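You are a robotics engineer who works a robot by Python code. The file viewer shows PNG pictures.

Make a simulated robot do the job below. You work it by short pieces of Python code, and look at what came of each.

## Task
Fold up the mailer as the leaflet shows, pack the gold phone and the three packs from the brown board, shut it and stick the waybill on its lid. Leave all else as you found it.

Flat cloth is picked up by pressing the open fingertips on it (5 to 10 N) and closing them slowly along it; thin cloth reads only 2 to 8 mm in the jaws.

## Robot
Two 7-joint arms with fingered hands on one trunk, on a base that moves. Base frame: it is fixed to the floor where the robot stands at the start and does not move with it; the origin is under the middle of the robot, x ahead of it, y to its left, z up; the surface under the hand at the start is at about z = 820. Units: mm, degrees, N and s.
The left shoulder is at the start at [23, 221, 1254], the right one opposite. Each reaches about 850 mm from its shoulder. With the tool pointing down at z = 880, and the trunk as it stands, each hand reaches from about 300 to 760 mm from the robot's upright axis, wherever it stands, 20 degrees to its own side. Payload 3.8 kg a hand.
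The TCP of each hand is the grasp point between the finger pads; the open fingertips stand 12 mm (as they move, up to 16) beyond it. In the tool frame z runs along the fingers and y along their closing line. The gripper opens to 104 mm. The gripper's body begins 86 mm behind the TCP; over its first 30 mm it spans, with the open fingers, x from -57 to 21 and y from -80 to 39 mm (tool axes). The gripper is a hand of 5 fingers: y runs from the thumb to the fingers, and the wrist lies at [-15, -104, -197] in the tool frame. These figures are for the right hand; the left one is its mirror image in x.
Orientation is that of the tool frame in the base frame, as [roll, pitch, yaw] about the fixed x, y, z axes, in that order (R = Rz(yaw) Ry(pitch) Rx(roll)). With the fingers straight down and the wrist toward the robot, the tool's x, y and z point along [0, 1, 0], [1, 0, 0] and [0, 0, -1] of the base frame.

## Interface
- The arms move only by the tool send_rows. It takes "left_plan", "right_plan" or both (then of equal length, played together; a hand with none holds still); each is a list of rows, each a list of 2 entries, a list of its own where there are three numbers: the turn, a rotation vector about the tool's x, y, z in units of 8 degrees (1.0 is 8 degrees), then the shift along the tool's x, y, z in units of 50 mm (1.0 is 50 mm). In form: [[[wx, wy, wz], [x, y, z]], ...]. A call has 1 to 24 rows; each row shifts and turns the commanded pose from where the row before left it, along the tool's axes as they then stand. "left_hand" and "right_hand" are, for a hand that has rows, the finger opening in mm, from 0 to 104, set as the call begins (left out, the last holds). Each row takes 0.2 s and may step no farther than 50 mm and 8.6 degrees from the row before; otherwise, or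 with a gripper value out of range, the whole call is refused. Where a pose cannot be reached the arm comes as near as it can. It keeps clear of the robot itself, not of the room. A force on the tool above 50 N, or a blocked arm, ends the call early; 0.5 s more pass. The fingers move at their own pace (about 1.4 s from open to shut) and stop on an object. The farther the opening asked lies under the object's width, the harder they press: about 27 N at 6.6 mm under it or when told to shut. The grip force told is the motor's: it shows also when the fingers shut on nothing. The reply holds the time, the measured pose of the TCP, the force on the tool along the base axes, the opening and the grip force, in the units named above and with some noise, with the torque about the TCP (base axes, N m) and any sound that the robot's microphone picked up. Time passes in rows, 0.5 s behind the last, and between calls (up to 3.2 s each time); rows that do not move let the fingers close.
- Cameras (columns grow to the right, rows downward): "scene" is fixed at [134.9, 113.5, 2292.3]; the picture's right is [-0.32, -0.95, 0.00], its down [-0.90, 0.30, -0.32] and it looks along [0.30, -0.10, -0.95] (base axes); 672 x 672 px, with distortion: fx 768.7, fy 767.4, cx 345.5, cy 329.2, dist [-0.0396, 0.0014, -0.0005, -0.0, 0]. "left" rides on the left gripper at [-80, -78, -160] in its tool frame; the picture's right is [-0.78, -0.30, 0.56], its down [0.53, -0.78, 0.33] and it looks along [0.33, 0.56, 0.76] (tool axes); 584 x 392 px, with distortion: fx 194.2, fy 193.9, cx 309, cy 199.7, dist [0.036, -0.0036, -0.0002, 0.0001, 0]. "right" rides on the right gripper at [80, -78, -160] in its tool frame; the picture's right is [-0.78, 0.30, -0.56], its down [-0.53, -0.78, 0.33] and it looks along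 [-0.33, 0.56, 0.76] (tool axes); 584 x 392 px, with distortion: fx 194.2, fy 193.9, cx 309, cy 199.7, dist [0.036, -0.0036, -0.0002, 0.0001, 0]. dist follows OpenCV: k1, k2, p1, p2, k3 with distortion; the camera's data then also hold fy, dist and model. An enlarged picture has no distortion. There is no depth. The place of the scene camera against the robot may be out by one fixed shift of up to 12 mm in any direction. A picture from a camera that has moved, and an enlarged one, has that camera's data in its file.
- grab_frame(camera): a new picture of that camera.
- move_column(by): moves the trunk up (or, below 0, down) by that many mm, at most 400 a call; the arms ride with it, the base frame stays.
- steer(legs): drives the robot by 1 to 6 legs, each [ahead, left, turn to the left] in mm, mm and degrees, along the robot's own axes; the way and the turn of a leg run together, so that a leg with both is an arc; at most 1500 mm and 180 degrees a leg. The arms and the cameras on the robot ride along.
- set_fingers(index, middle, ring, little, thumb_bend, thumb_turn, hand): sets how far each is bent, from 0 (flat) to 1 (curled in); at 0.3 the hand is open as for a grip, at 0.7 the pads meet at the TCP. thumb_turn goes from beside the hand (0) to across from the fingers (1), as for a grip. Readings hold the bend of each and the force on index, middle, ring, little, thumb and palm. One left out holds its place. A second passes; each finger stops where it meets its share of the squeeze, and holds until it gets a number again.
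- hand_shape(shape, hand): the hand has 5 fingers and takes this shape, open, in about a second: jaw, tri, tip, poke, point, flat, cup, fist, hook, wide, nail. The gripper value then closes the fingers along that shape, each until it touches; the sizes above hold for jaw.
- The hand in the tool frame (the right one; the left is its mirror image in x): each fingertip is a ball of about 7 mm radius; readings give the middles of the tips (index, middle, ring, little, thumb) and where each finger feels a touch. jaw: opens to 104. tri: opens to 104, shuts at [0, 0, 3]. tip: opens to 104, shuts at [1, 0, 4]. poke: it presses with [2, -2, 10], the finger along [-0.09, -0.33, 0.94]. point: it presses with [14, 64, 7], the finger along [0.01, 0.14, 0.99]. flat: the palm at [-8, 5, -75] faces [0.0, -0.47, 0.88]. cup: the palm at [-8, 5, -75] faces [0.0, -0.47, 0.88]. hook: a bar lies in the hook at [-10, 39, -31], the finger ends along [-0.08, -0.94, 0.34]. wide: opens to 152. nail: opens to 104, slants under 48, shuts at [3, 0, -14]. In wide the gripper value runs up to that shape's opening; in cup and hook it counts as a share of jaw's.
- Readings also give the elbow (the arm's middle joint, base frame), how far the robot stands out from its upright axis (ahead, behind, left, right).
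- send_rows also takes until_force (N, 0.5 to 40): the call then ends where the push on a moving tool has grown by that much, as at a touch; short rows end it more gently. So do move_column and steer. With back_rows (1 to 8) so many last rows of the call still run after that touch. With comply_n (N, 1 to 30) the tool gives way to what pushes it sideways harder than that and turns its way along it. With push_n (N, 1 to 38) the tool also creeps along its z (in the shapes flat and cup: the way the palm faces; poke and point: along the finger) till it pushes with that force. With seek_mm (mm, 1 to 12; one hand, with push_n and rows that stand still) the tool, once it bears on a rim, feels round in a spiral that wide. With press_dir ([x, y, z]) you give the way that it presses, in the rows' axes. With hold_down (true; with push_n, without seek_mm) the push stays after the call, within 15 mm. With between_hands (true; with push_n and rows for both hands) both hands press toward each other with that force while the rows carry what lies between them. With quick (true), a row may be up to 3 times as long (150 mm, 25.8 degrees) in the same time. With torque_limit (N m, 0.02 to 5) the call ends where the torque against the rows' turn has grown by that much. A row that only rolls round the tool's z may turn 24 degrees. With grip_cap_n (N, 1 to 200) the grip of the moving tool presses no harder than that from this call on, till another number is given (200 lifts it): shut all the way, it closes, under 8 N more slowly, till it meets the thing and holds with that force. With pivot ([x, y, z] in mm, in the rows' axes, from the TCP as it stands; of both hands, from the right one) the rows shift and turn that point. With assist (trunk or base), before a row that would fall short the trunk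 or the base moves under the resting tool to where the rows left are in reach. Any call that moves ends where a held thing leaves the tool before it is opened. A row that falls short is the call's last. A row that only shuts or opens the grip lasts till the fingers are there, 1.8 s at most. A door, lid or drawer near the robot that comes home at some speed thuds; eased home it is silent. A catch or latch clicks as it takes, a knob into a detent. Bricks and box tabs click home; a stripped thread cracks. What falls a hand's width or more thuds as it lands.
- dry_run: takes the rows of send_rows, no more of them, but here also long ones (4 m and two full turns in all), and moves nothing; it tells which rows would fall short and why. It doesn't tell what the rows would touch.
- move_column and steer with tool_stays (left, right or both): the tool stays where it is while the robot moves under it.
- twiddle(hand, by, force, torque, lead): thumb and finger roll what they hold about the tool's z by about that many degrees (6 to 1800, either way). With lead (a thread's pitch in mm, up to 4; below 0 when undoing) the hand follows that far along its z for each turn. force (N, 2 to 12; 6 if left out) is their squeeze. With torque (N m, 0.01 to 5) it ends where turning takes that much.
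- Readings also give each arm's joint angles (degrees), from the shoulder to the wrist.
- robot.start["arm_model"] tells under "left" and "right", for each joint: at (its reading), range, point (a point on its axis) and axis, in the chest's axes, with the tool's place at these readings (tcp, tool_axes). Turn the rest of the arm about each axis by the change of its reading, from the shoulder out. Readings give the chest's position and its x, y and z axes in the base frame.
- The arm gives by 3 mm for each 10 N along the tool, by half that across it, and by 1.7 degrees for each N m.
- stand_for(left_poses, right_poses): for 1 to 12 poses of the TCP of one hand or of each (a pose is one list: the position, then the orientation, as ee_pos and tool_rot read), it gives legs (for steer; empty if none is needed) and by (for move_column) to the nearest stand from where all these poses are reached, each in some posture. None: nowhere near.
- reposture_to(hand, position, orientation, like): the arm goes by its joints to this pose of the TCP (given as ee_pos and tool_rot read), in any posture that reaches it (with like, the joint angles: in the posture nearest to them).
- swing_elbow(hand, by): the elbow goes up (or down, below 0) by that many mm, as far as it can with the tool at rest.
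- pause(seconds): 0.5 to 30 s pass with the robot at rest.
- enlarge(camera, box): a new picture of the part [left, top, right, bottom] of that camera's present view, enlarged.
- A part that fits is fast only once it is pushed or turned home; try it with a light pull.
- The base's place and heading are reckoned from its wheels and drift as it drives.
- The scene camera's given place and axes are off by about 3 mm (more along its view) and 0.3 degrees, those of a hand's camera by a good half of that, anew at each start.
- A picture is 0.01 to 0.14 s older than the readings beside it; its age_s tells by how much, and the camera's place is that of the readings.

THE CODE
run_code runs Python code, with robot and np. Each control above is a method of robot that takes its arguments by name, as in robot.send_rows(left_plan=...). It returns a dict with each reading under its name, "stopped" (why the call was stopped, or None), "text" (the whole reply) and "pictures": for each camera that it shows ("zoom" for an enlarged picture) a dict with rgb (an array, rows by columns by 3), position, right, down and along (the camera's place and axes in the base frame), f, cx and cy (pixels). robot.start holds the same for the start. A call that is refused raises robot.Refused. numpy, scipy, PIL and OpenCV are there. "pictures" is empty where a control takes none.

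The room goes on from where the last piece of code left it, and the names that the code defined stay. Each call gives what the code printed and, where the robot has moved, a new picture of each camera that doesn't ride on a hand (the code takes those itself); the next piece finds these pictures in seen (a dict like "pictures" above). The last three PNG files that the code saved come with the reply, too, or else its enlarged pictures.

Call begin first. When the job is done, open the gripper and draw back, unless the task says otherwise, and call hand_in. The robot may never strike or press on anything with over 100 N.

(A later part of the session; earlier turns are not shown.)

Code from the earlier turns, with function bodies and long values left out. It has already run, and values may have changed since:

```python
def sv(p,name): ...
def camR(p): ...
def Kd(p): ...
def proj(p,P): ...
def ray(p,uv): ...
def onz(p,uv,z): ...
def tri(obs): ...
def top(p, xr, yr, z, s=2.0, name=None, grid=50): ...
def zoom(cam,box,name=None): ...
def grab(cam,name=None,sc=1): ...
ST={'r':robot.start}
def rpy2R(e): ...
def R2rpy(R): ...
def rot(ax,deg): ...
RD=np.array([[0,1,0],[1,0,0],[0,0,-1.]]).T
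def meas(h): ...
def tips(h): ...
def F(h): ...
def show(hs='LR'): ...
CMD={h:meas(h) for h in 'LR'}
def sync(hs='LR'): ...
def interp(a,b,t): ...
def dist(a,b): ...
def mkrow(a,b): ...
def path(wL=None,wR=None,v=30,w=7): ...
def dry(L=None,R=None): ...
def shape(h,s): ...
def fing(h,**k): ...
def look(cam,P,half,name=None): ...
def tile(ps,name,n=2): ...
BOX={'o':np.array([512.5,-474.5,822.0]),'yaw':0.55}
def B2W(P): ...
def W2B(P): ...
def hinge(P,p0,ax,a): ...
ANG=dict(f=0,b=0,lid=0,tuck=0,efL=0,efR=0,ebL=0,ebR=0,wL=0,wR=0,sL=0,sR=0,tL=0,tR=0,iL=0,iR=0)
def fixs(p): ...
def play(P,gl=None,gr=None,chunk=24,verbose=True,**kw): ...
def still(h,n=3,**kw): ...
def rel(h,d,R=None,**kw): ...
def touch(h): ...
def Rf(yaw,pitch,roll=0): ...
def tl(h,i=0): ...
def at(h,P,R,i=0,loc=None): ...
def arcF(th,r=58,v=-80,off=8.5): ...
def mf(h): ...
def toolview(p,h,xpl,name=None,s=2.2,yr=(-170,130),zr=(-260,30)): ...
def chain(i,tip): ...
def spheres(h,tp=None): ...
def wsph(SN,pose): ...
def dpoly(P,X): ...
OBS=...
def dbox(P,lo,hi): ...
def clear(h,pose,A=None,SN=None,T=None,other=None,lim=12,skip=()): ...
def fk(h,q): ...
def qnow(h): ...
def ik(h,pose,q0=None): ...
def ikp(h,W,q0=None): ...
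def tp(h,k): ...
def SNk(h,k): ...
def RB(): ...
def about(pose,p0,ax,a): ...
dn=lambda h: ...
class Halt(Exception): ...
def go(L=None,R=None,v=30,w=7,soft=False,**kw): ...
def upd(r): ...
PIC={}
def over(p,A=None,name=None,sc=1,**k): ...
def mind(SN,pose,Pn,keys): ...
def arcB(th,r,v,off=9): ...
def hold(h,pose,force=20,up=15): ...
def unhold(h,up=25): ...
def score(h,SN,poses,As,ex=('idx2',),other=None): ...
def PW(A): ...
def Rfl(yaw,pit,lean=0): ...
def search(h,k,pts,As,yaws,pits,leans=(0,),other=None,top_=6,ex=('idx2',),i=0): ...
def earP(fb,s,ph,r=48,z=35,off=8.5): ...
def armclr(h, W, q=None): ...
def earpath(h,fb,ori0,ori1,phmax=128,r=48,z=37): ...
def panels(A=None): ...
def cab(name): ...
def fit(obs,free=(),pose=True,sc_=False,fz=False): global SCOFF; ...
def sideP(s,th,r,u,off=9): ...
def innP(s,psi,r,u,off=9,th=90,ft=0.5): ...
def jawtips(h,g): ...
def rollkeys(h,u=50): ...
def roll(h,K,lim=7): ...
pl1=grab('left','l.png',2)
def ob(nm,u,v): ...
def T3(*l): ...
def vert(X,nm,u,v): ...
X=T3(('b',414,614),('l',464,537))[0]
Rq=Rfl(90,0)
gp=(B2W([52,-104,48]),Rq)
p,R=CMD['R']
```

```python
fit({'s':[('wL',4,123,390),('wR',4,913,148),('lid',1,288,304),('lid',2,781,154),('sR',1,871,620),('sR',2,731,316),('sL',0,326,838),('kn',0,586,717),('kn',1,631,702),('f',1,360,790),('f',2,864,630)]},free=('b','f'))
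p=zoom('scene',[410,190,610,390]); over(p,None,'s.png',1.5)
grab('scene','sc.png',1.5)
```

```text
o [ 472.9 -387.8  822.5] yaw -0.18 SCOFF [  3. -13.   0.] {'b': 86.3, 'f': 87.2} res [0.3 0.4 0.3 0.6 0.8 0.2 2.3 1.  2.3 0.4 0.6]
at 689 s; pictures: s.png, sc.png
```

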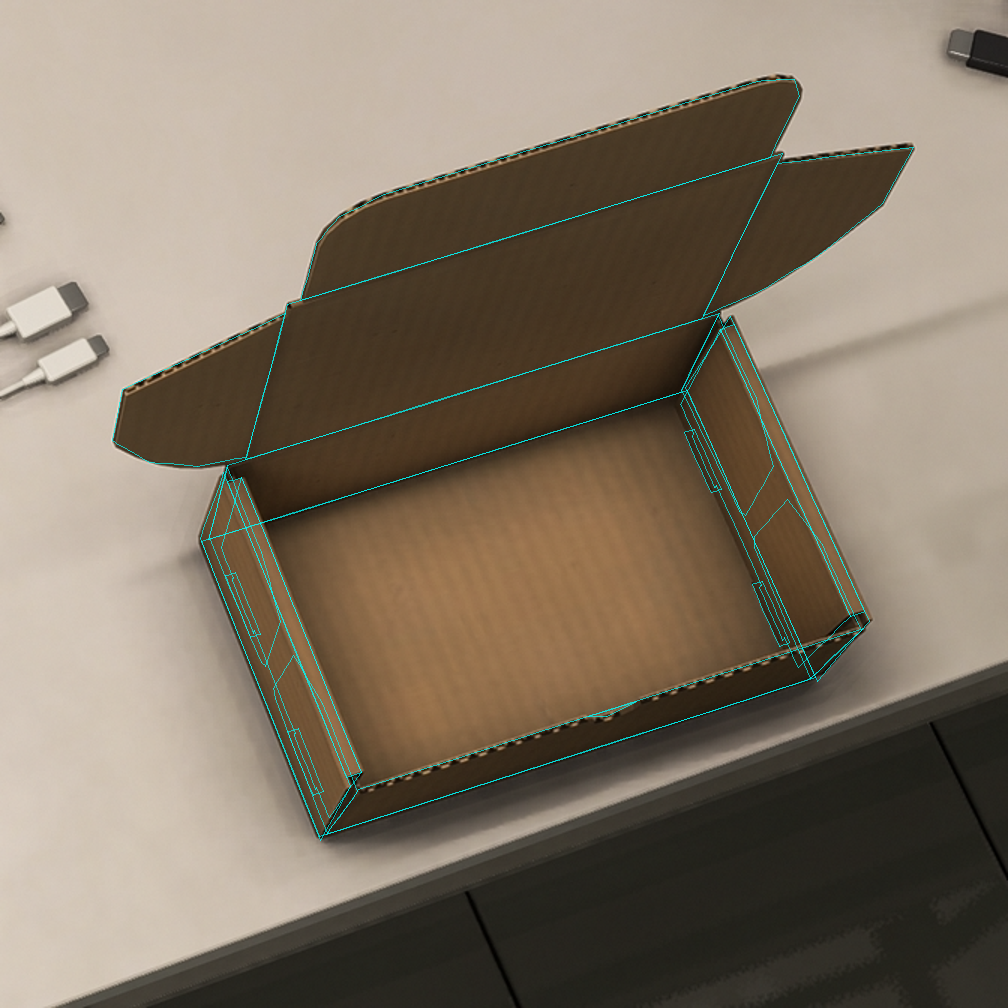

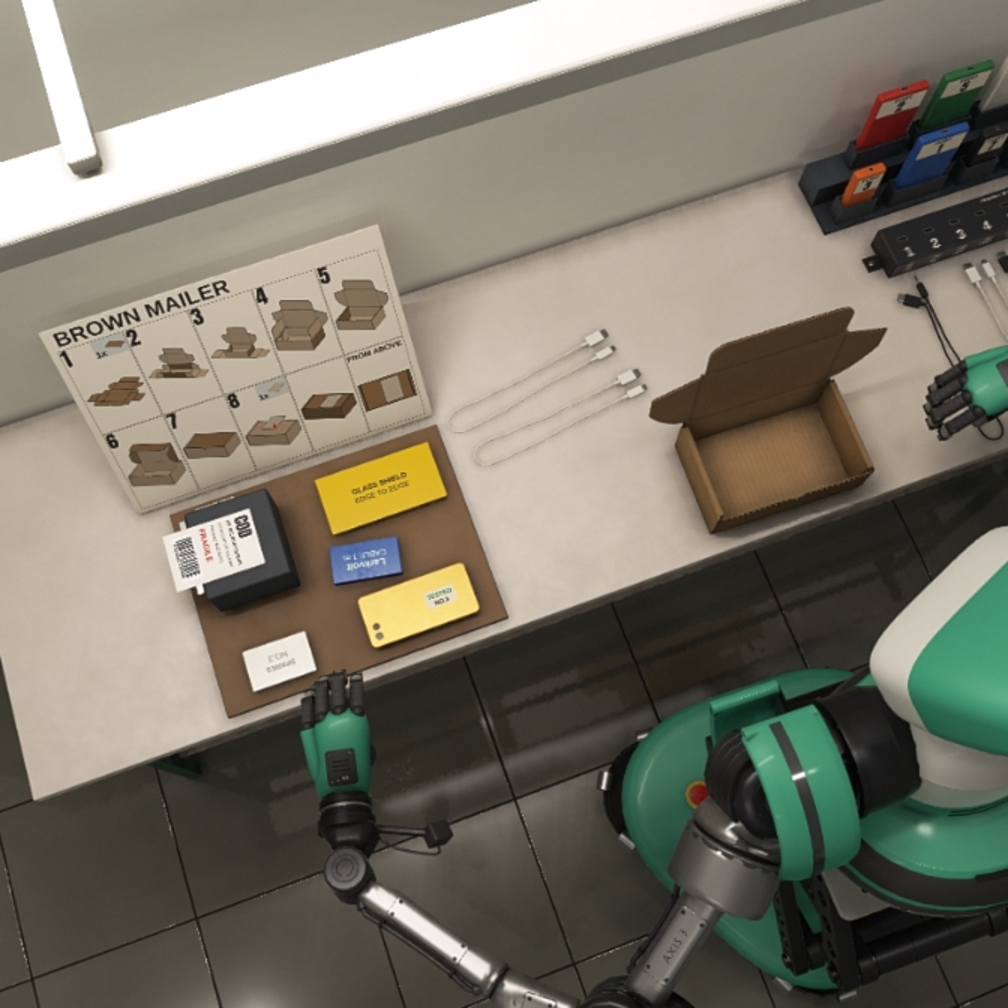

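```python
p=zoom('scene',[55,240,205,350],'a.png')
p=zoom('scene',[170,170,300,320],'b2.png')
p=zoom('scene',[100,270,350,490],'c.png')
```

```text
at 689 s; pictures: a.png, b2.png, c.png
```

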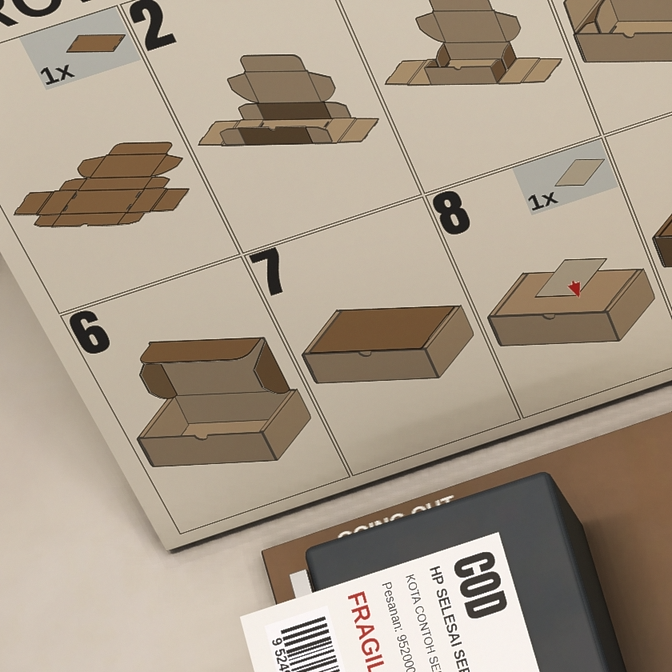

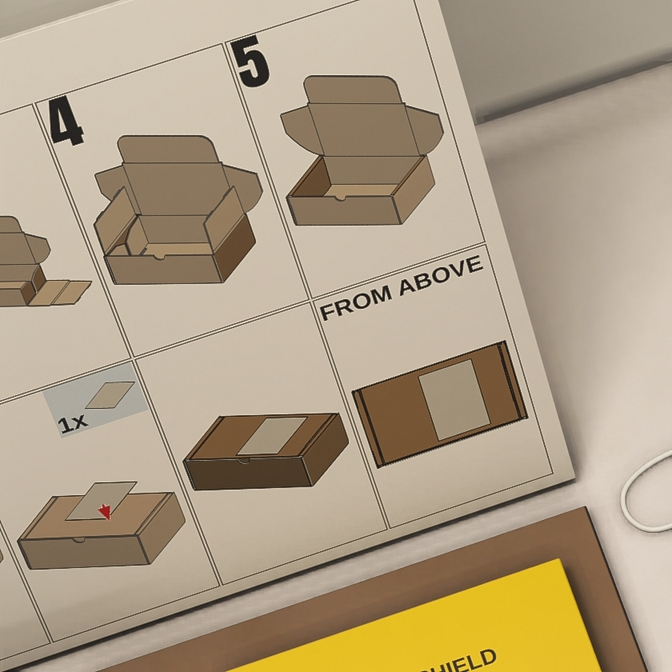

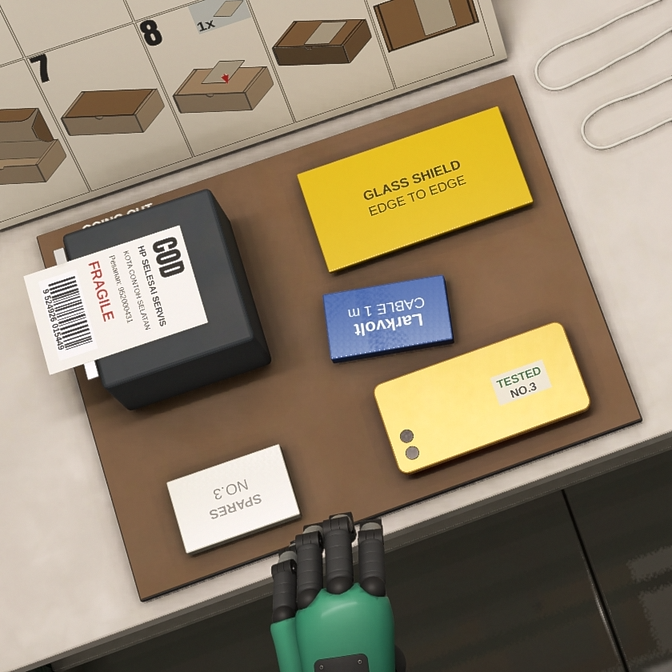

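```python
print(OBS)
upd(robot.move_column(by=90)); sync(); show()
P=[(np.array([440,200,980.]),RD),(np.array([498,116,900.]),RD),(np.array([498,116,843.]),RD),(np.array([667,119,843.]),RD),(np.array([484,306,835.]),RD),(np.array([520,-388,940.]),RD),(np.array([541,-388,830.]),RD)]
print(ikp('L',P))
```

```text
{'table': ([440, -1200, 780], [960, 600, 819.5]), 'hub': ([752, -1200, 820], [812, -635, 865]), 'rack': ([845, -1200, 820], [960, -602, 990]), 'wall': ([950, -1200, 820], [1100, 600, 1800]), 'plugW': ([688, -274, 820], [810, -205, 829]), 'plugB': ([695, -1200, 820], [745, -660, 829]), 'leaf': ([745, 15, 820], [950, 470, 1050]), 'board': ([440, 10, 820], [745, 400, 850]), 'printer': ([570, 255, 820], [730, 400, 930])}
L p [400.4 226.7 978.9] rpy [140.3   0.1  79.9] F [-0.8  0.5  0. ] gap 35.2 ff [0.1, 0.0, 0.1, 0.1, 0.0, 0.0] q [136, 143, -119, 94, 130, -53, -78]
R p [ 480.7 -599.4 1038. ] rpy [ 169.7   -0.1 -178.8] F [ 0.6  0.2 -0.8] gap 38.1 ff [0.0, 0.0, 0.0, 0.0, 0.0, 0.0] q [28, 58, -10, 110, 108, -91, -57]
   q [124, 119, -115, 104, 86, -59, -15] err 0.0 elbow [  23.  113. 1155.]
   q [120, 106, -132, 107, 73, -39, 8] err 0.0 elbow [  75.  132. 1182.]
   q [106, 98, -133, 102, 71, -25, 15] err 0.0 elbow [ 107.  138. 1203.]
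   q [87, 63, -115, 63, 105, -24, -5] err 0.0 elbow [ 274.   94. 1194.]
   q [65, 86, -100, 56, 151, -33, -65] err 0.0 elbow [ 164.  134. 1197.]
   q [115, 31, -147, 125, 164, 44, -23] err 110.8 elbow [ 372.  -20. 1296.]
   q [100, 22, -147, 108, 164, 43, -21] err 92.2 elbow [ 399.  -62. 1233.]
[ 100.3   21.5 -147.   108.4  164.    42.8  -20.7]
at 691 s; pictures: scene
```

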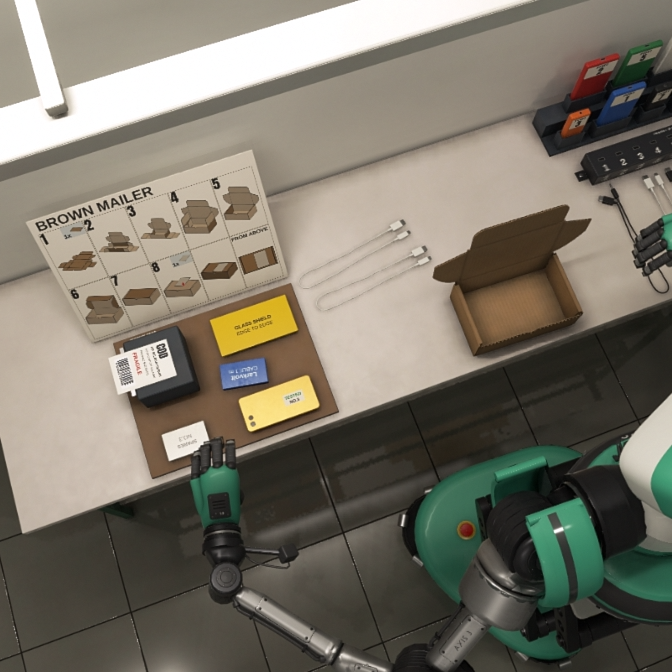

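```python
P=[(np.array([440,200,980.]),RD),(np.array([498,116,900.]),RD),(np.array([498,116,843.]),RD),(np.array([498,116,940.]),RD)]+[(np.array([515,y,940.]),RD) for y in (30,-50,-130,-210,-300,-388)]+[(np.array([541,-388,890.]),RD),(np.array([541,-388,830.]),RD)]
ikp('L',P)
dry(L=P)
```

```text
   q [124, 119, -115, 104, 86, -59, -15] err 0.0 elbow [  23.  113. 1155.]
   q [120, 106, -132, 107, 73, -39, 8] err 0.0 elbow [  75.  132. 1182.]
   q [106, 98, -133, 102, 71, -25, 15] err 0.0 elbow [ 107.  138. 1203.]
   q [111, 106, -118, 110, 77, -44, 8] err 0.0 elbow [  70.  133. 1196.]
   q [111, 100, -121, 120, 62, -46, 31] err 0.0 elbow [ 102.  138. 1204.]
   q [110, 92, -123, 128, 50, -50, 51] err 0.0 elbow [ 142.  138. 1215.]
   q [107, 78, -122, 132, 43, -57, 70] err 0.0 elbow [ 207.  126. 1230.]
   q [103, 62, -118, 132, 41, -65, 86] err 0.0 elbow [ 282.   90. 1239.]
   q [100, 43, -113, 127, 43, -73, 97] err 0.0 elbow [ 354.   23. 1239.]
   q [97, 25, -108, 117, 47, -79, 102] err 0.0 elbow [ 398.  -58. 1232.]
   q [92, 22, -112, 109, 42, -73, 102] err 0.0 elbow [ 401.  -68. 1207.]
   q [86, 20, -116, 103, 35, -69, 105] err 0.0 elbow [ 400.  -81. 1175.]
at 691 s; pictures: scene
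```

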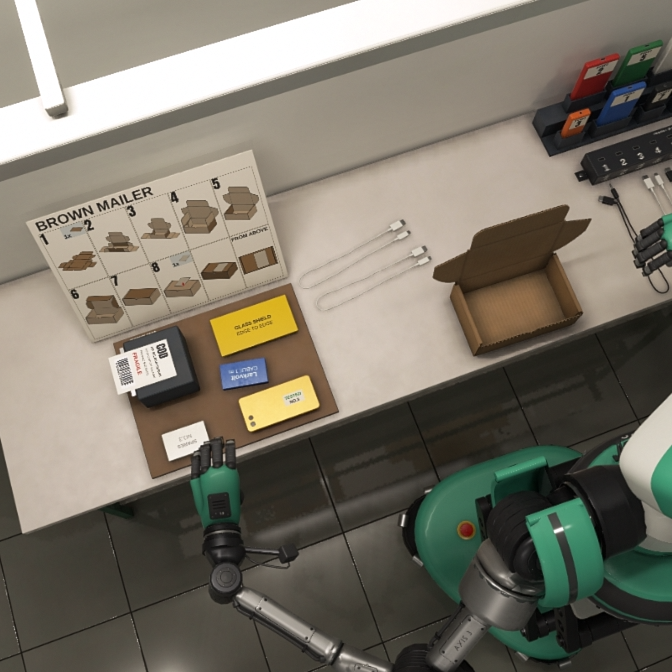

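```python
print(dry(L=P))
print([ (j['range']) for j in robot.start['arm_model']['left']['joints']] if 'joints' in robot.start['arm_model']['left'] else robot.start['arm_model']['left'])
Rp=rot('z',2)@RD
go(L=[(np.array([440,180,980.]),Rp),(np.array([498,116,920.]),Rp)],v=35,w=8)
shape('L','tri'); still('L',4,gl=86); show('L')
print(np.round(ST['r']['left_fingertips'],1))
p=grab('left','l.png',2); PIC['l']=(p,2)
```

```text
every row is in reach
left fingertips at the last pose, as now bent (base frame): [[565.0, -395.0, 829.0], [566.0, -378.0, 829.0], [567.0, -361.0, 832.0], [568.0, -346.0, 844.0], [515.0, -388.0, 829.0]]
{'at': [-11.42, 39.02, 46.23, 139.43, 58.67, -101.94, 6.66], 'range': [[-66.0, 170.0], [-23.0, 147.0], [-147.0, 147.0], [2.0, 144.0], [-164.0, 164.0], [-115.0, 115.0], [-172.0, 172.0]], 'point': [[39.8, 151.9, 0.3], [39.8, 221.0, 0.3], [26.4, 276.1, -66.4], [17.7, 421.4, -213.0], [96.6, 434.2, -138.9], [234.1, 408.9, 34.9], [269.2, 408.9, -7.4]], 'axis': [[0.0, -1.0, -0.0001], [0.9802, 0.0, -0.1978], [0.1537, -0.6297, 0.7615], [0.6217, -0.5374, -0.5698], [-0.6162, 0.1135, -0.7793], [-0.0898, -0.9932, -0.0737], [-0.6381, 0.0005, 0.77]], 'slides': [False, False, False, False, False, False, False], 'tcp': [347.5, 393.8, -157.3], 'tool_axes': [[0.0004, 1.0, -0.0003], [0.9989, -0.0004, 0.0462], [0.0462, -0.0003, -0.9989]]}
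L p [497.6 114.7 920.6] rpy [179.8   0.   91.9] F [ 0.3 -0.2  0.7] gap 88.2 ff [0.0, 0.0, 0.0, 0.0, 0.1, 0.1] q [90, 104, -104, 110, 75, -36, 15]
[[ -8.3  49.5   4.3]
 [  9.1  49.8   3.6]
 [ 24.5  -6.8 -55.2]
 [ 36.7  -7.9 -61.7]
 [ -0.3 -50.3   3.3]]
at 696 s; pictures: scene, l.png
```

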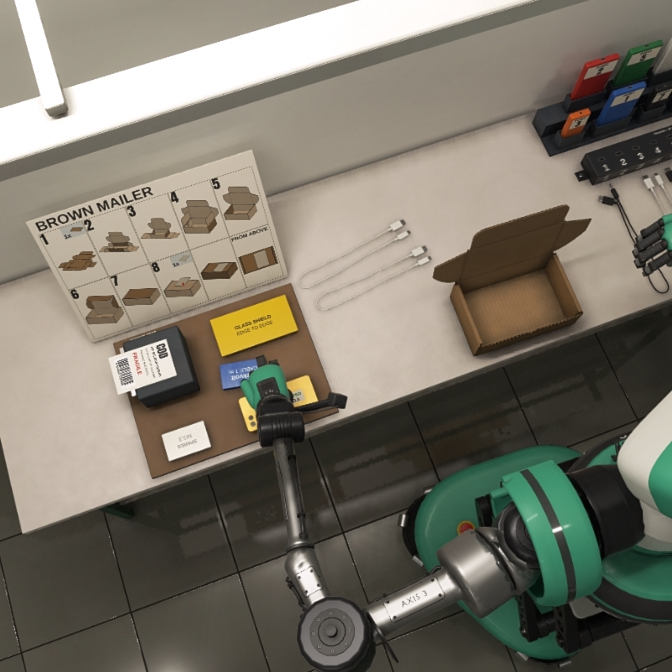

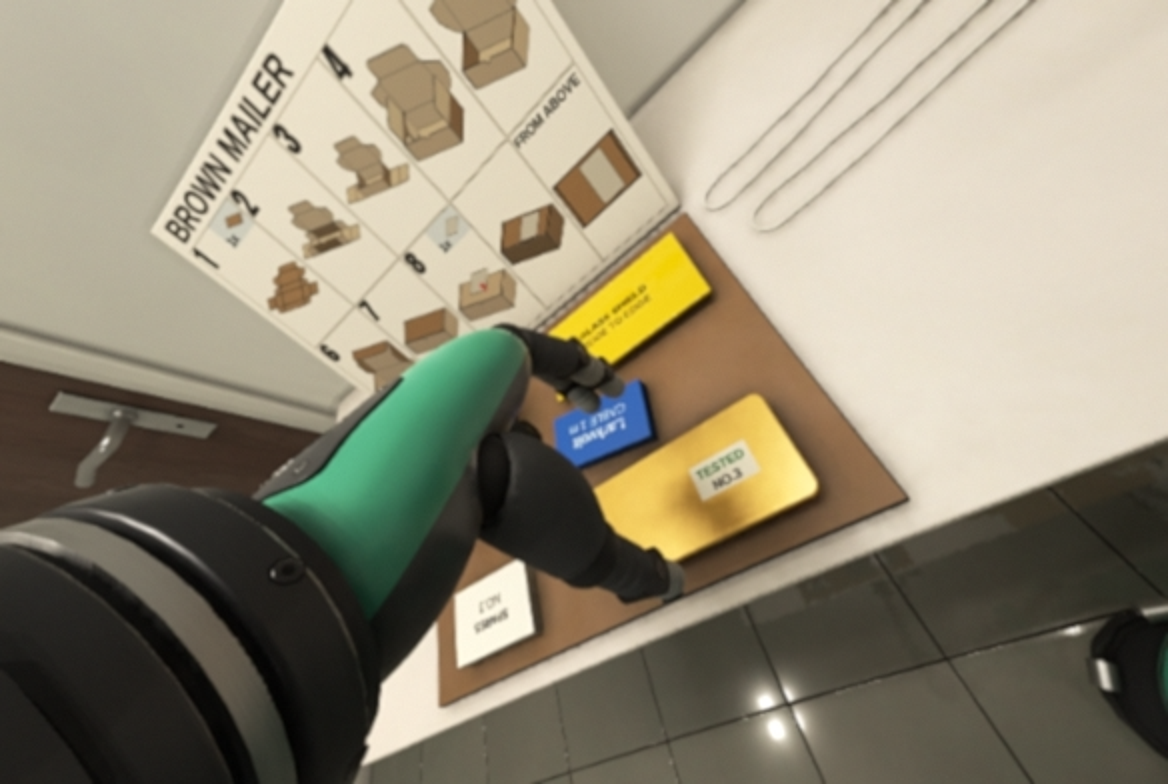

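```python
p=look('left',[510,100,845],110); top(p,(430,640),(10,230),845,4,'t1.png',grid=10)
ps=zoom('scene',[190,290,350,450]); top(fixs(ps),(430,640),(10,230),845,4,'t2.png',grid=10)
```

```text
at 696 s; pictures: t1.png, t2.png
```

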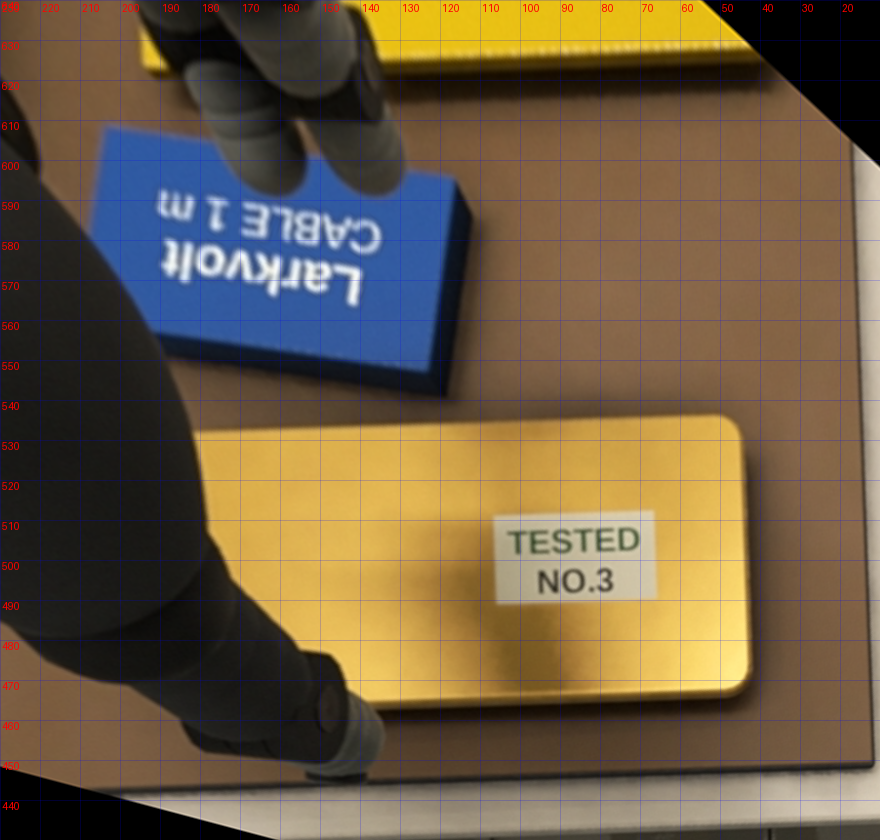

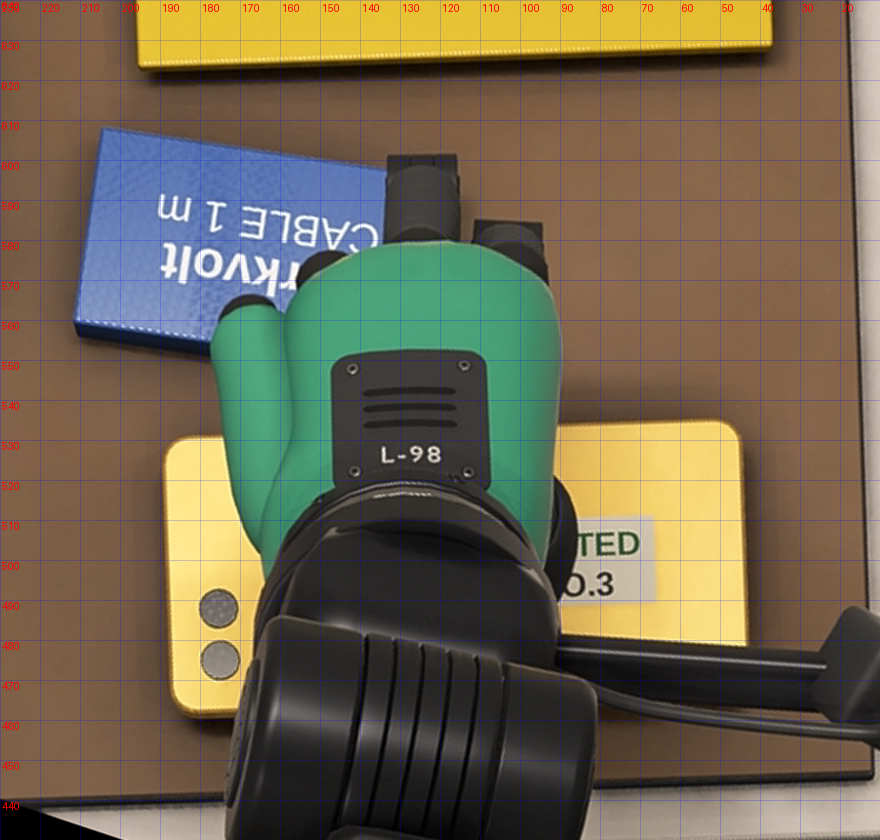

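```python
Rp=rot('z',1.9)@RD
go(L=(np.array([500.2,103.5,868.]),Rp),gl=80,v=20); still('L',3); show('L')
go(L=(np.array([500.2,103.5,833.]),Rp),v=4,until_force=2.5); show('L'); print(tips('L').round(1), touch('L'))
p=look('left',[505,100,840],70,'l.png')
```

```text
L p [499.6 103.1 868.9] rpy [179.7   0.   92. ] F [-1.4 -0.1  0. ] gap 78.8 ff [0.0, 0.0, 0.0, 0.0, 0.0, 0.0] q [85, 99, -109, 108, 67, -28, 24]
  >> stopped in row 9 (left hand): the force on the tool changed by as much as was asked; the commanded pose now lies on the row's line, as far along as the tool got
L p [501.6 103.5 839.7] rpy [179.7  -0.1  91.9] F [-0.7 -0.2  1.8] gap 78.1 ff [0.0, 0.9, 0.0, 0.0, 0.0, 0.0] q [83, 96, -111, 105, 62, -23, 29]
[[548.9  96.2 836.3]
 [548.8 115.1 836.3]
 [493.5 127.1 895.7]
 [492.2 139.8 901.4]
 [454.3 102.2 837. ]] [None, [12.2, 47.8, 11.4], None, None, None]
at 700 s; pictures: scene, l.png
```

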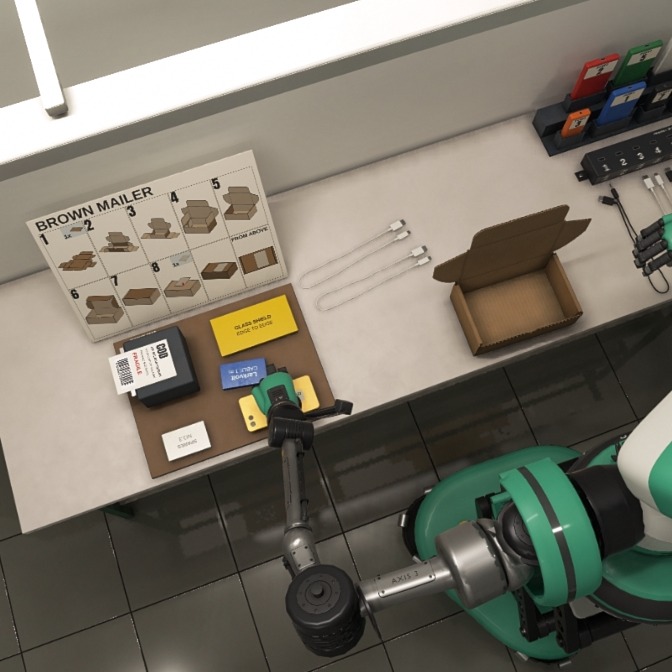

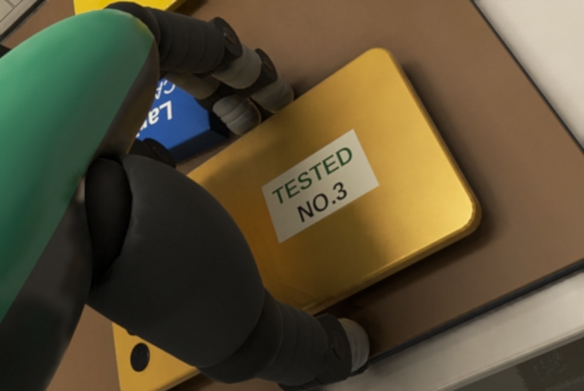

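```python
go(L=(np.array([500.2,103.5,844.2]),Rp),v=3); still('L',2); f0=mf('L'); print(f0)
still('L',6,gl=50,grip_cap_n=20); show('L'); print(tips('L').round(1), touch('L'))
rel('L',[0,0,20],v=5); still('L',3); show('L'); print(mf('L'),touch('L'))
p=look('left',[505,100,860],90,'l.png')
```

```text
[-0.1 -0.1 -0.1]
L p [499.2 101.5 844.1] rpy [-180.     0.3   91.9] F [ 0.  -0.2  0.4] gap 62.9 ff [10.2, 9.0, 0.0, 0.1, 20.0, 0.0] q [83, 97, -110, 106, 64, -24, 27]
[[538.5  93.9 840.3]
 [537.8 112.  840.1]
 [493.  126.4 908.9]
 [492.1 139.1 915.2]
 [459.2  99.9 841.2]] [[-8.6, 35.2, 4.2], [9.0, 34.7, 3.5], None, None, [0.0, -34.9, 3.1]]
L p [499.2 101.7 863.8] rpy [-180.     0.3   91.9] F [ 0.   0.3 -1.9] gap 62.8 ff [11.0, 8.8, 0.0, 0.1, 19.7, 0.0] q [84, 99, -108, 108, 67, -28, 24]
[-0.1  0.1 -1.8] [[-8.9, 35.1, 3.9], [9.1, 34.9, 3.8], None, None, [-0.3, -35.3, 3.6]]
at 706 s; pictures: scene, l.png
```

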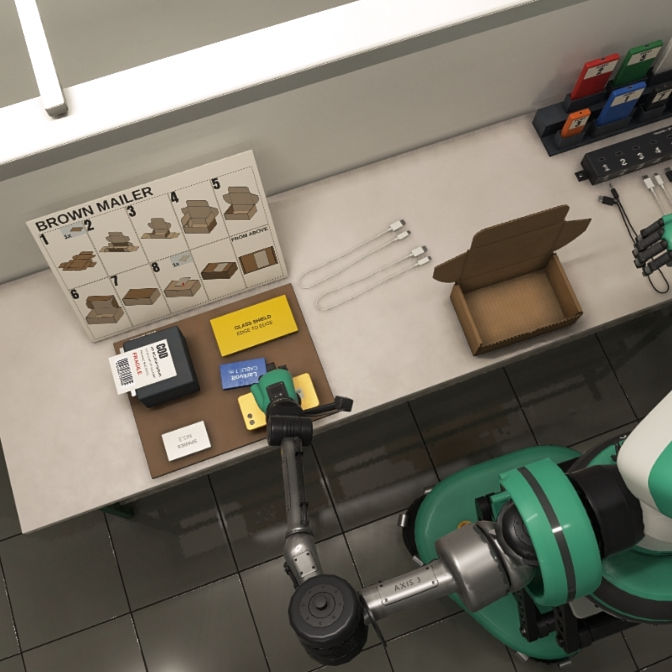

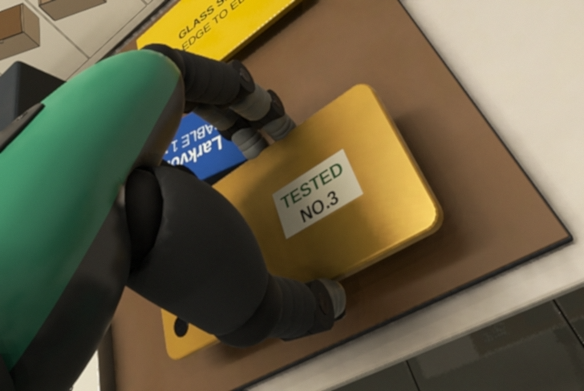

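```python
Rb=RB()@RD
for u in (62,66,70,74):
    print(u,[clear('L',(B2W([u,-14,z]),Rb),lim=14,skip=('table','base')) for z in (14,40,70)])
go(L=[(np.array([510,60,885.]),Rb),(np.array([515,-130,915.]),Rb),(B2W([50,-14,100]),Rb)],v=25)
go(L=(B2W([68,-14,92]),Rb),v=10); still('L',2); show('L'); print(W2B(meas('L')[0]))
p=grab('left'); over(p,None,'l.png',2)
p=zoom('scene',[410,190,610,390]); over(p,None,'s.png',1.2)
```

```text
62 ['f:9.2(thb1)', 'f:10.5(thb1)', '']
66 ['b:10.4(mid0) f:13.2(thb1)', 'lid:12.0(mid0) b:12.5(mid1)', 'lid:13.9(mid0)']
70 ['b:6.4(mid0) lid:12.8(mid0)', 'lid:8.0(mid0) b:8.5(mid1)', 'lid:9.9(mid0) b:13.8(mid1)']
74 ['b:2.4(mid0) lid:9.3(mid0)', 'lid:4.0(mid0) b:4.5(mid1)', 'lid:5.9(mid0) b:10.4(mid1)']
L p [ 538.4 -401.8  915.3] rpy [-179.9    0.4   90. ] F [-0.1  0.5 -1.5] gap 62.9 ff [9.4, 9.1, 0.1, 0.0, 18.4, 0.1] q [85, 24, -99, 110, 40, -82, 94]
[ 65.5 -13.8  92.8]
at 712 s; pictures: scene, l.png, s.png
```

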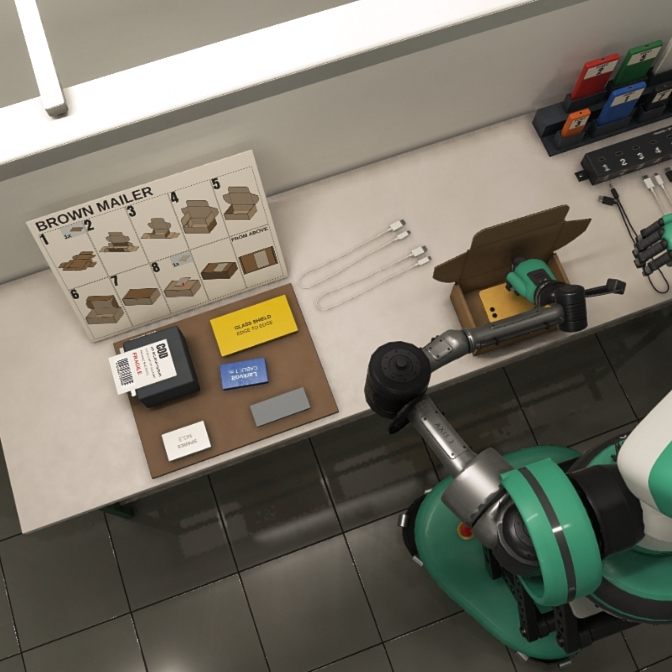

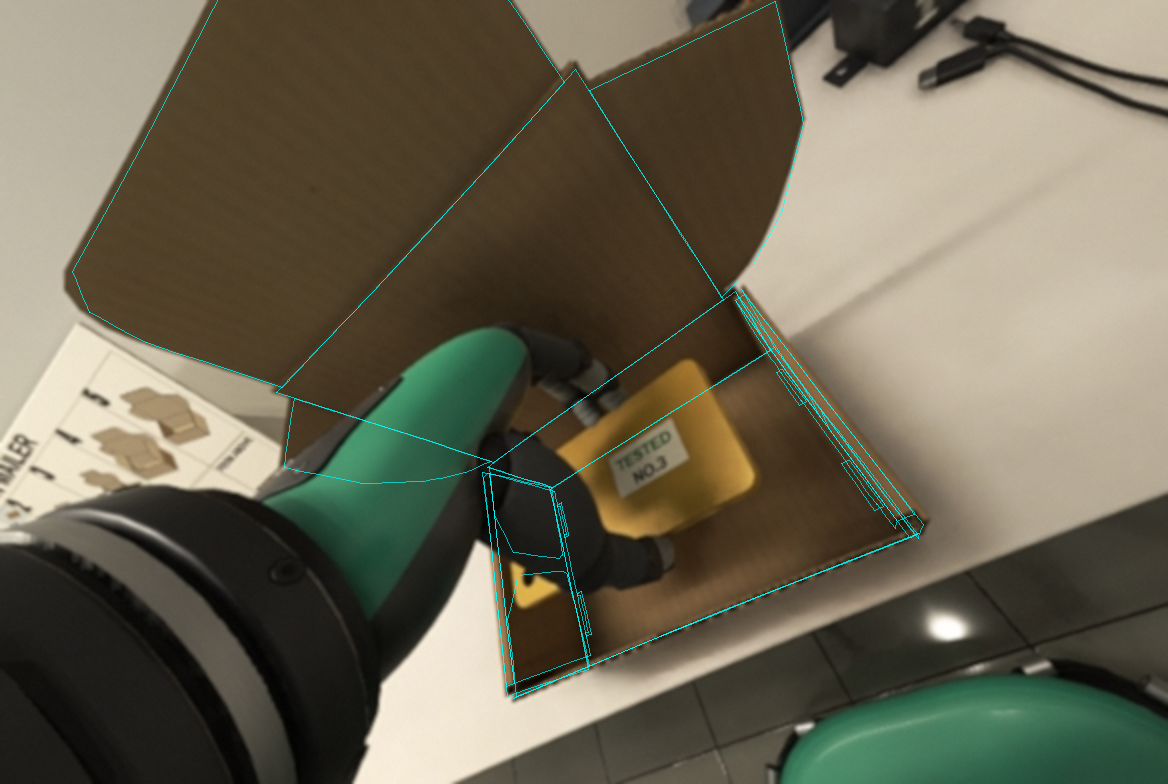

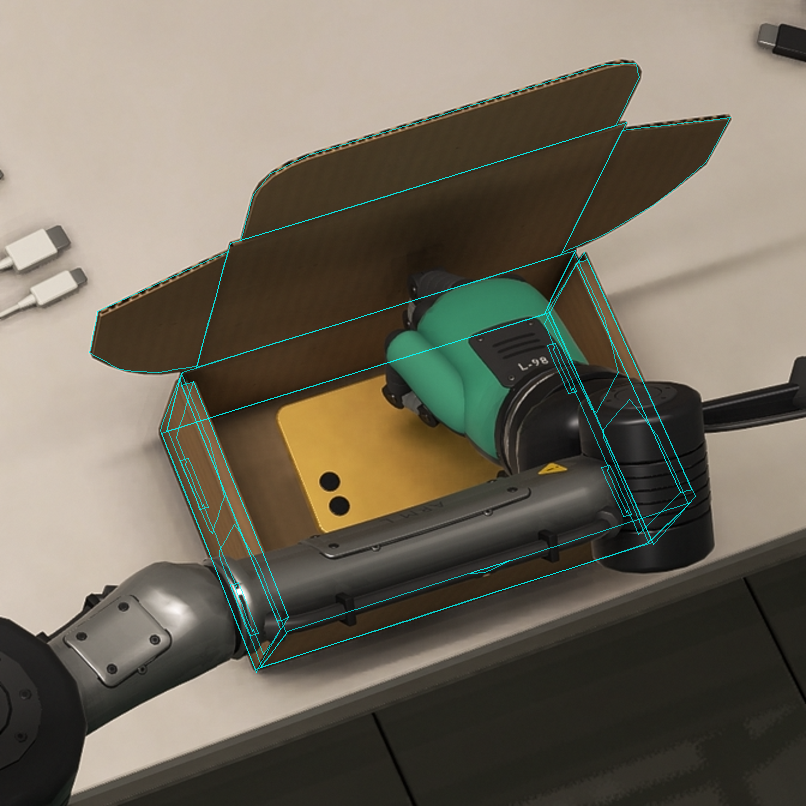

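```python
go(L=(B2W([67,-14,35]),Rb),v=5,until_force=3); show('L'); print(W2B(meas('L')[0]),touch('L'))
go(L=(B2W([67,-14,8]),Rb),v=3,until_force=2.5); show('L'); print(W2B(meas('L')[0]),touch('L'))
p=grab('left','l.png',2)
```

```text
L p [ 537.4 -403.5  858.6] rpy [-179.8    0.4   90. ] F [ 0.1  0.2 -1.1] gap 62.9 ff [9.7, 8.7, 0.1, 0.1, 18.2, 0.0] q [80, 22, -103, 106, 34, -77, 96]
[ 64.5 -15.5  36.1] [[-7.5, 35.1, 3.7], [8.9, 35.1, 3.9], None, None, [0.0, -34.9, 3.1]]
  >> stopped in row 9 (left hand): the force on the tool changed by as much as was asked; the commanded pose now lies on the row's line, as far along as the tool got
L p [ 538.9 -403.7  835.6] rpy [-179.9    0.4   90. ] F [ 0.2  0.  -1.1] gap 61.1 ff [9.8, 9.5, 0.0, 0.0, 19.4, 0.0] q [77, 21, -104, 103, 31, -75, 97]
[ 66.  -15.7  13.1] [[-8.5, 34.6, 4.0], [8.3, 35.9, 3.9], None, None, [0.0, -35.0, 3.5]]
at 717 s; pictures: scene, l.png
```

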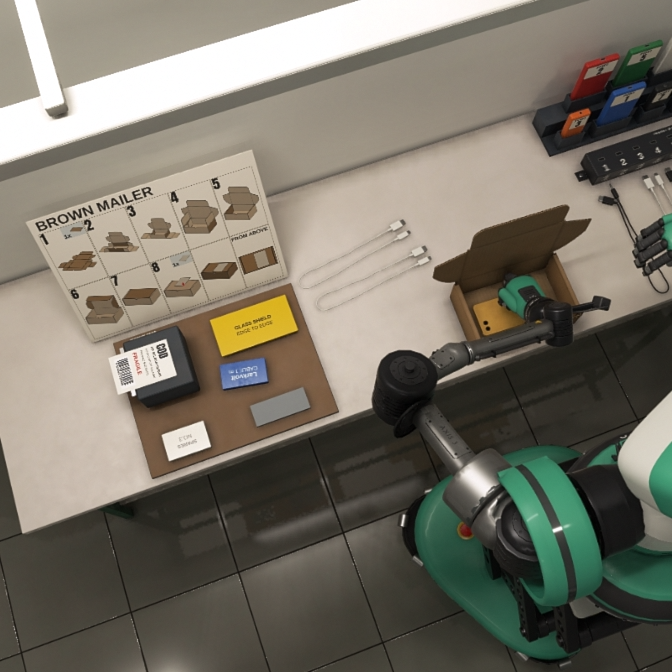

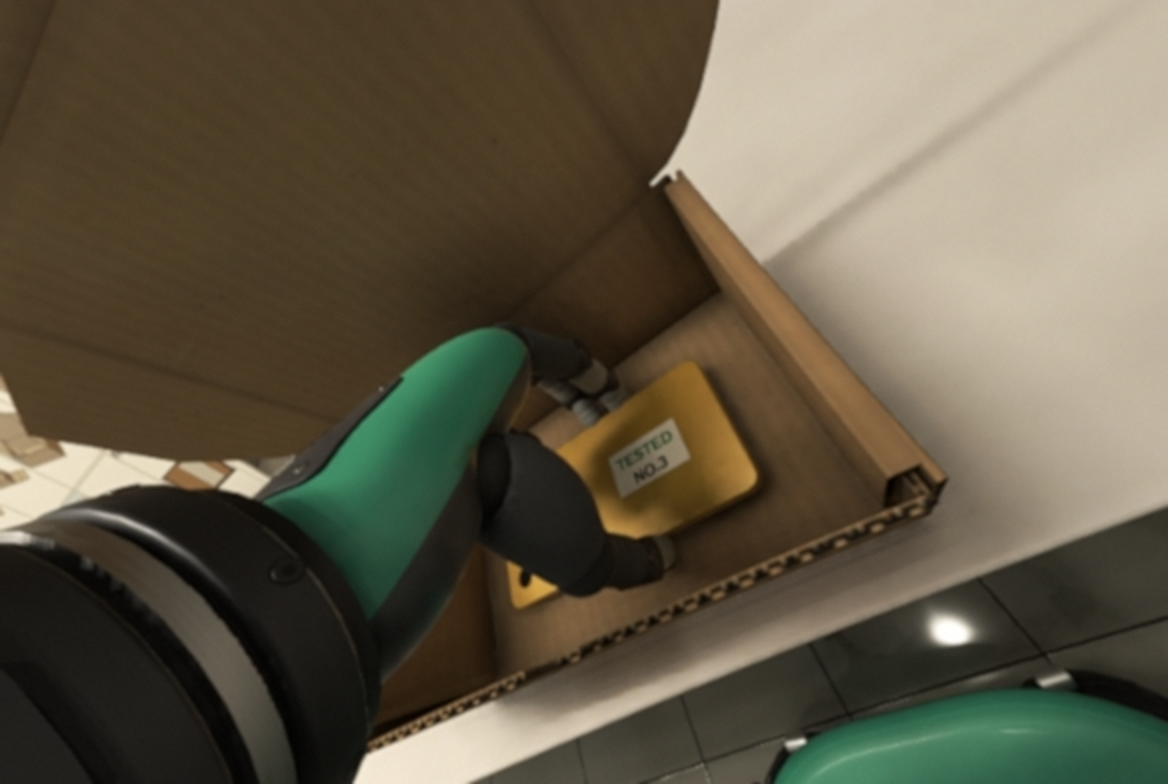

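```python
still('L',5,gl=75,soft=True) if False else still('L',5,gl=75)
show('L'); print(touch('L'))
sync('L'); go(L=(B2W([66,-15,100]),Rb),v=10,until_force=4,soft=True); show('L')
Ry=rot('z',2.2)@RD
go(L=[(B2W([48,-10,110]),Rb),(np.array([520,-130,935.]),Rb),(np.array([660,119,915.]),Ry)],v=35); still('L',3,gl=94); show('L')
p=look('left',[667,110,843],110); top(p,(590,760),(10,230),843,4,'t1.png',grid=10)
p=zoom('scene',[410,190,610,390]); over(p,None,'s.png',1.2)
```

```text
L p [ 537.8 -402.6  835.3] rpy [-179.9    0.4   90. ] F [0.6 0.4 0.8] gap 76.5 ff [0.0, 0.4, 0.0, 0.0, 0.1, 0.1] q [77, 21, -104, 103, 31, -75, 97]
[None, [12.5, 48.1, 12.1], None, None, None]
L p [ 541.7 -402.8  922. ] rpy [-179.9    0.    89.7] F [-0.8 -0.4  0.2] gap 75.0 ff [0.0, 0.0, 0.1, 0.0, 0.0, 0.0] q [84, 24, -97, 110, 40, -83, 92]
L p [663.2 119.3 915.2] rpy [179.9  -0.1  91.8] F [0.1 0.2 0.4] gap 93.9 ff [0.1, 0.1, 0.0, 0.0, 0.0, 0.0] q [87, 71, -99, 73, 89, -37, 6]
at 729 s; pictures: scene, t1.png, s.png
```

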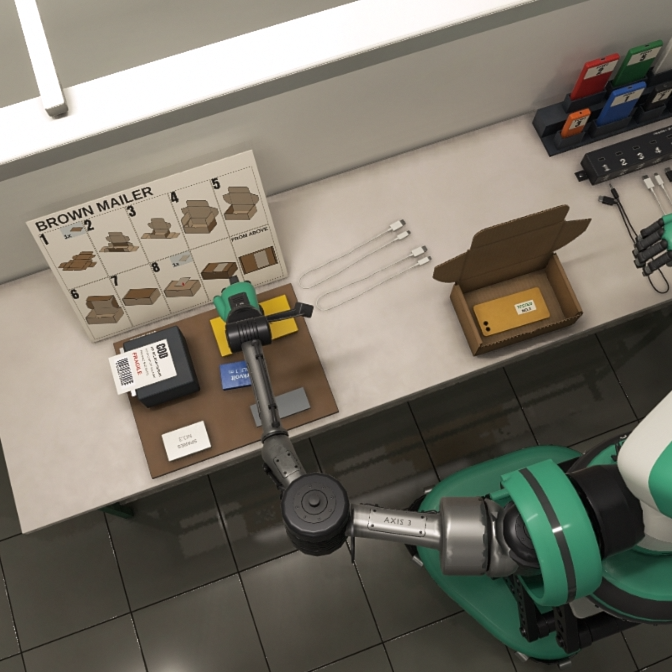

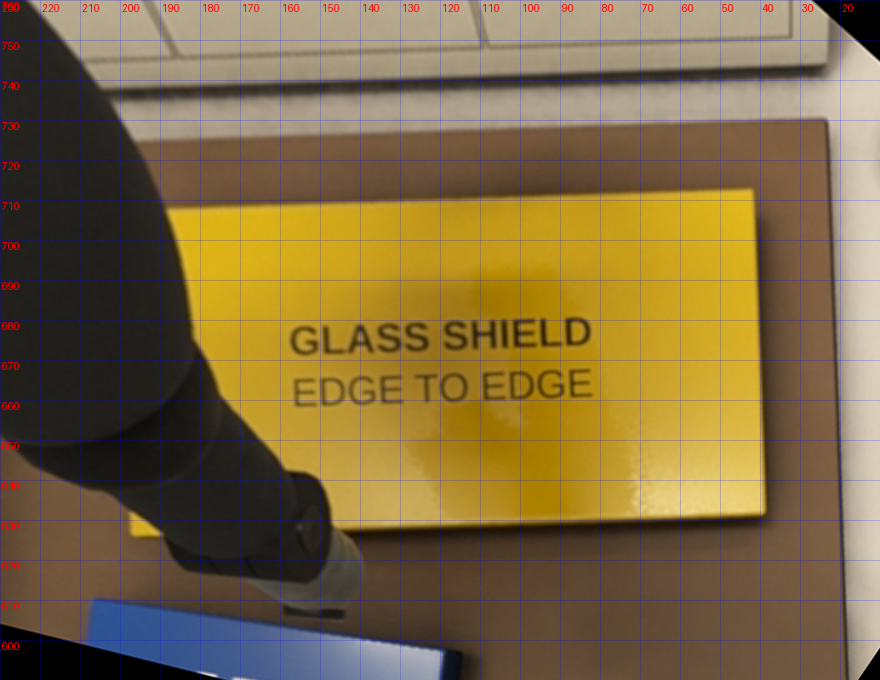

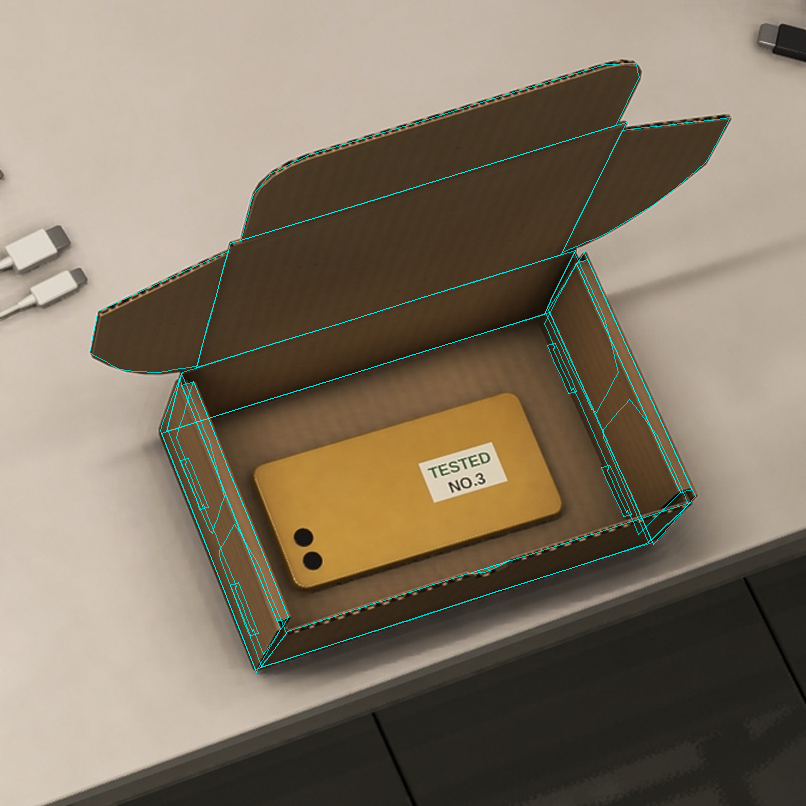

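```python
Ry=rot('z',1.9)@RD
go(L=(np.array([668.5,119,866.]),Ry),v=15); still('L',2); show('L')
e=np.array([668.8,119,0])-meas('L')[0]; e[2]=0; print(e)
c=np.array([668.5,119,0])+e
go(L=(c+[0,0,833],Ry),v=4,until_force=2.5); show('L'); print(tips('L').round(1), touch('L'))
z0=meas('L')[0][2]
p=look('left',[668,119,840],80,'l.png')
```

```text
L p [672.9 118.3 867.4] rpy [180.   -0.1  91.8] F [ 0.1 -0.5  0.6] gap 93.9 ff [0.0, 0.1, 0.0, 0.0, 0.0, 0.0] q [81, 66, -99, 66, 92, -31, 3]
[-4.1  0.7  0. ]
  >> stopped in row 9 (left hand): the force on the tool changed by as much as was asked; the commanded pose now lies on the row's line, as far along as the tool got
L p [667.5 118.1 838.7] rpy [179.8   0.   91.8] F [ 0.7 -0.4  1.1] gap 93.7 ff [0.1, 0.5, 0.0, 0.1, 0.1, 0.1] q [77, 65, -99, 64, 92, -28, 2]
[[721.6 110.9 835.1]
 [721.4 128.9 834.2]
 [659.5 143.2 895. ]
 [658.  153.8 901.1]
 [612.6 116.6 835.7]] [None, [11.8, 55.7, 11.9], None, None, None]
at 733 s; pictures: scene, l.png
```

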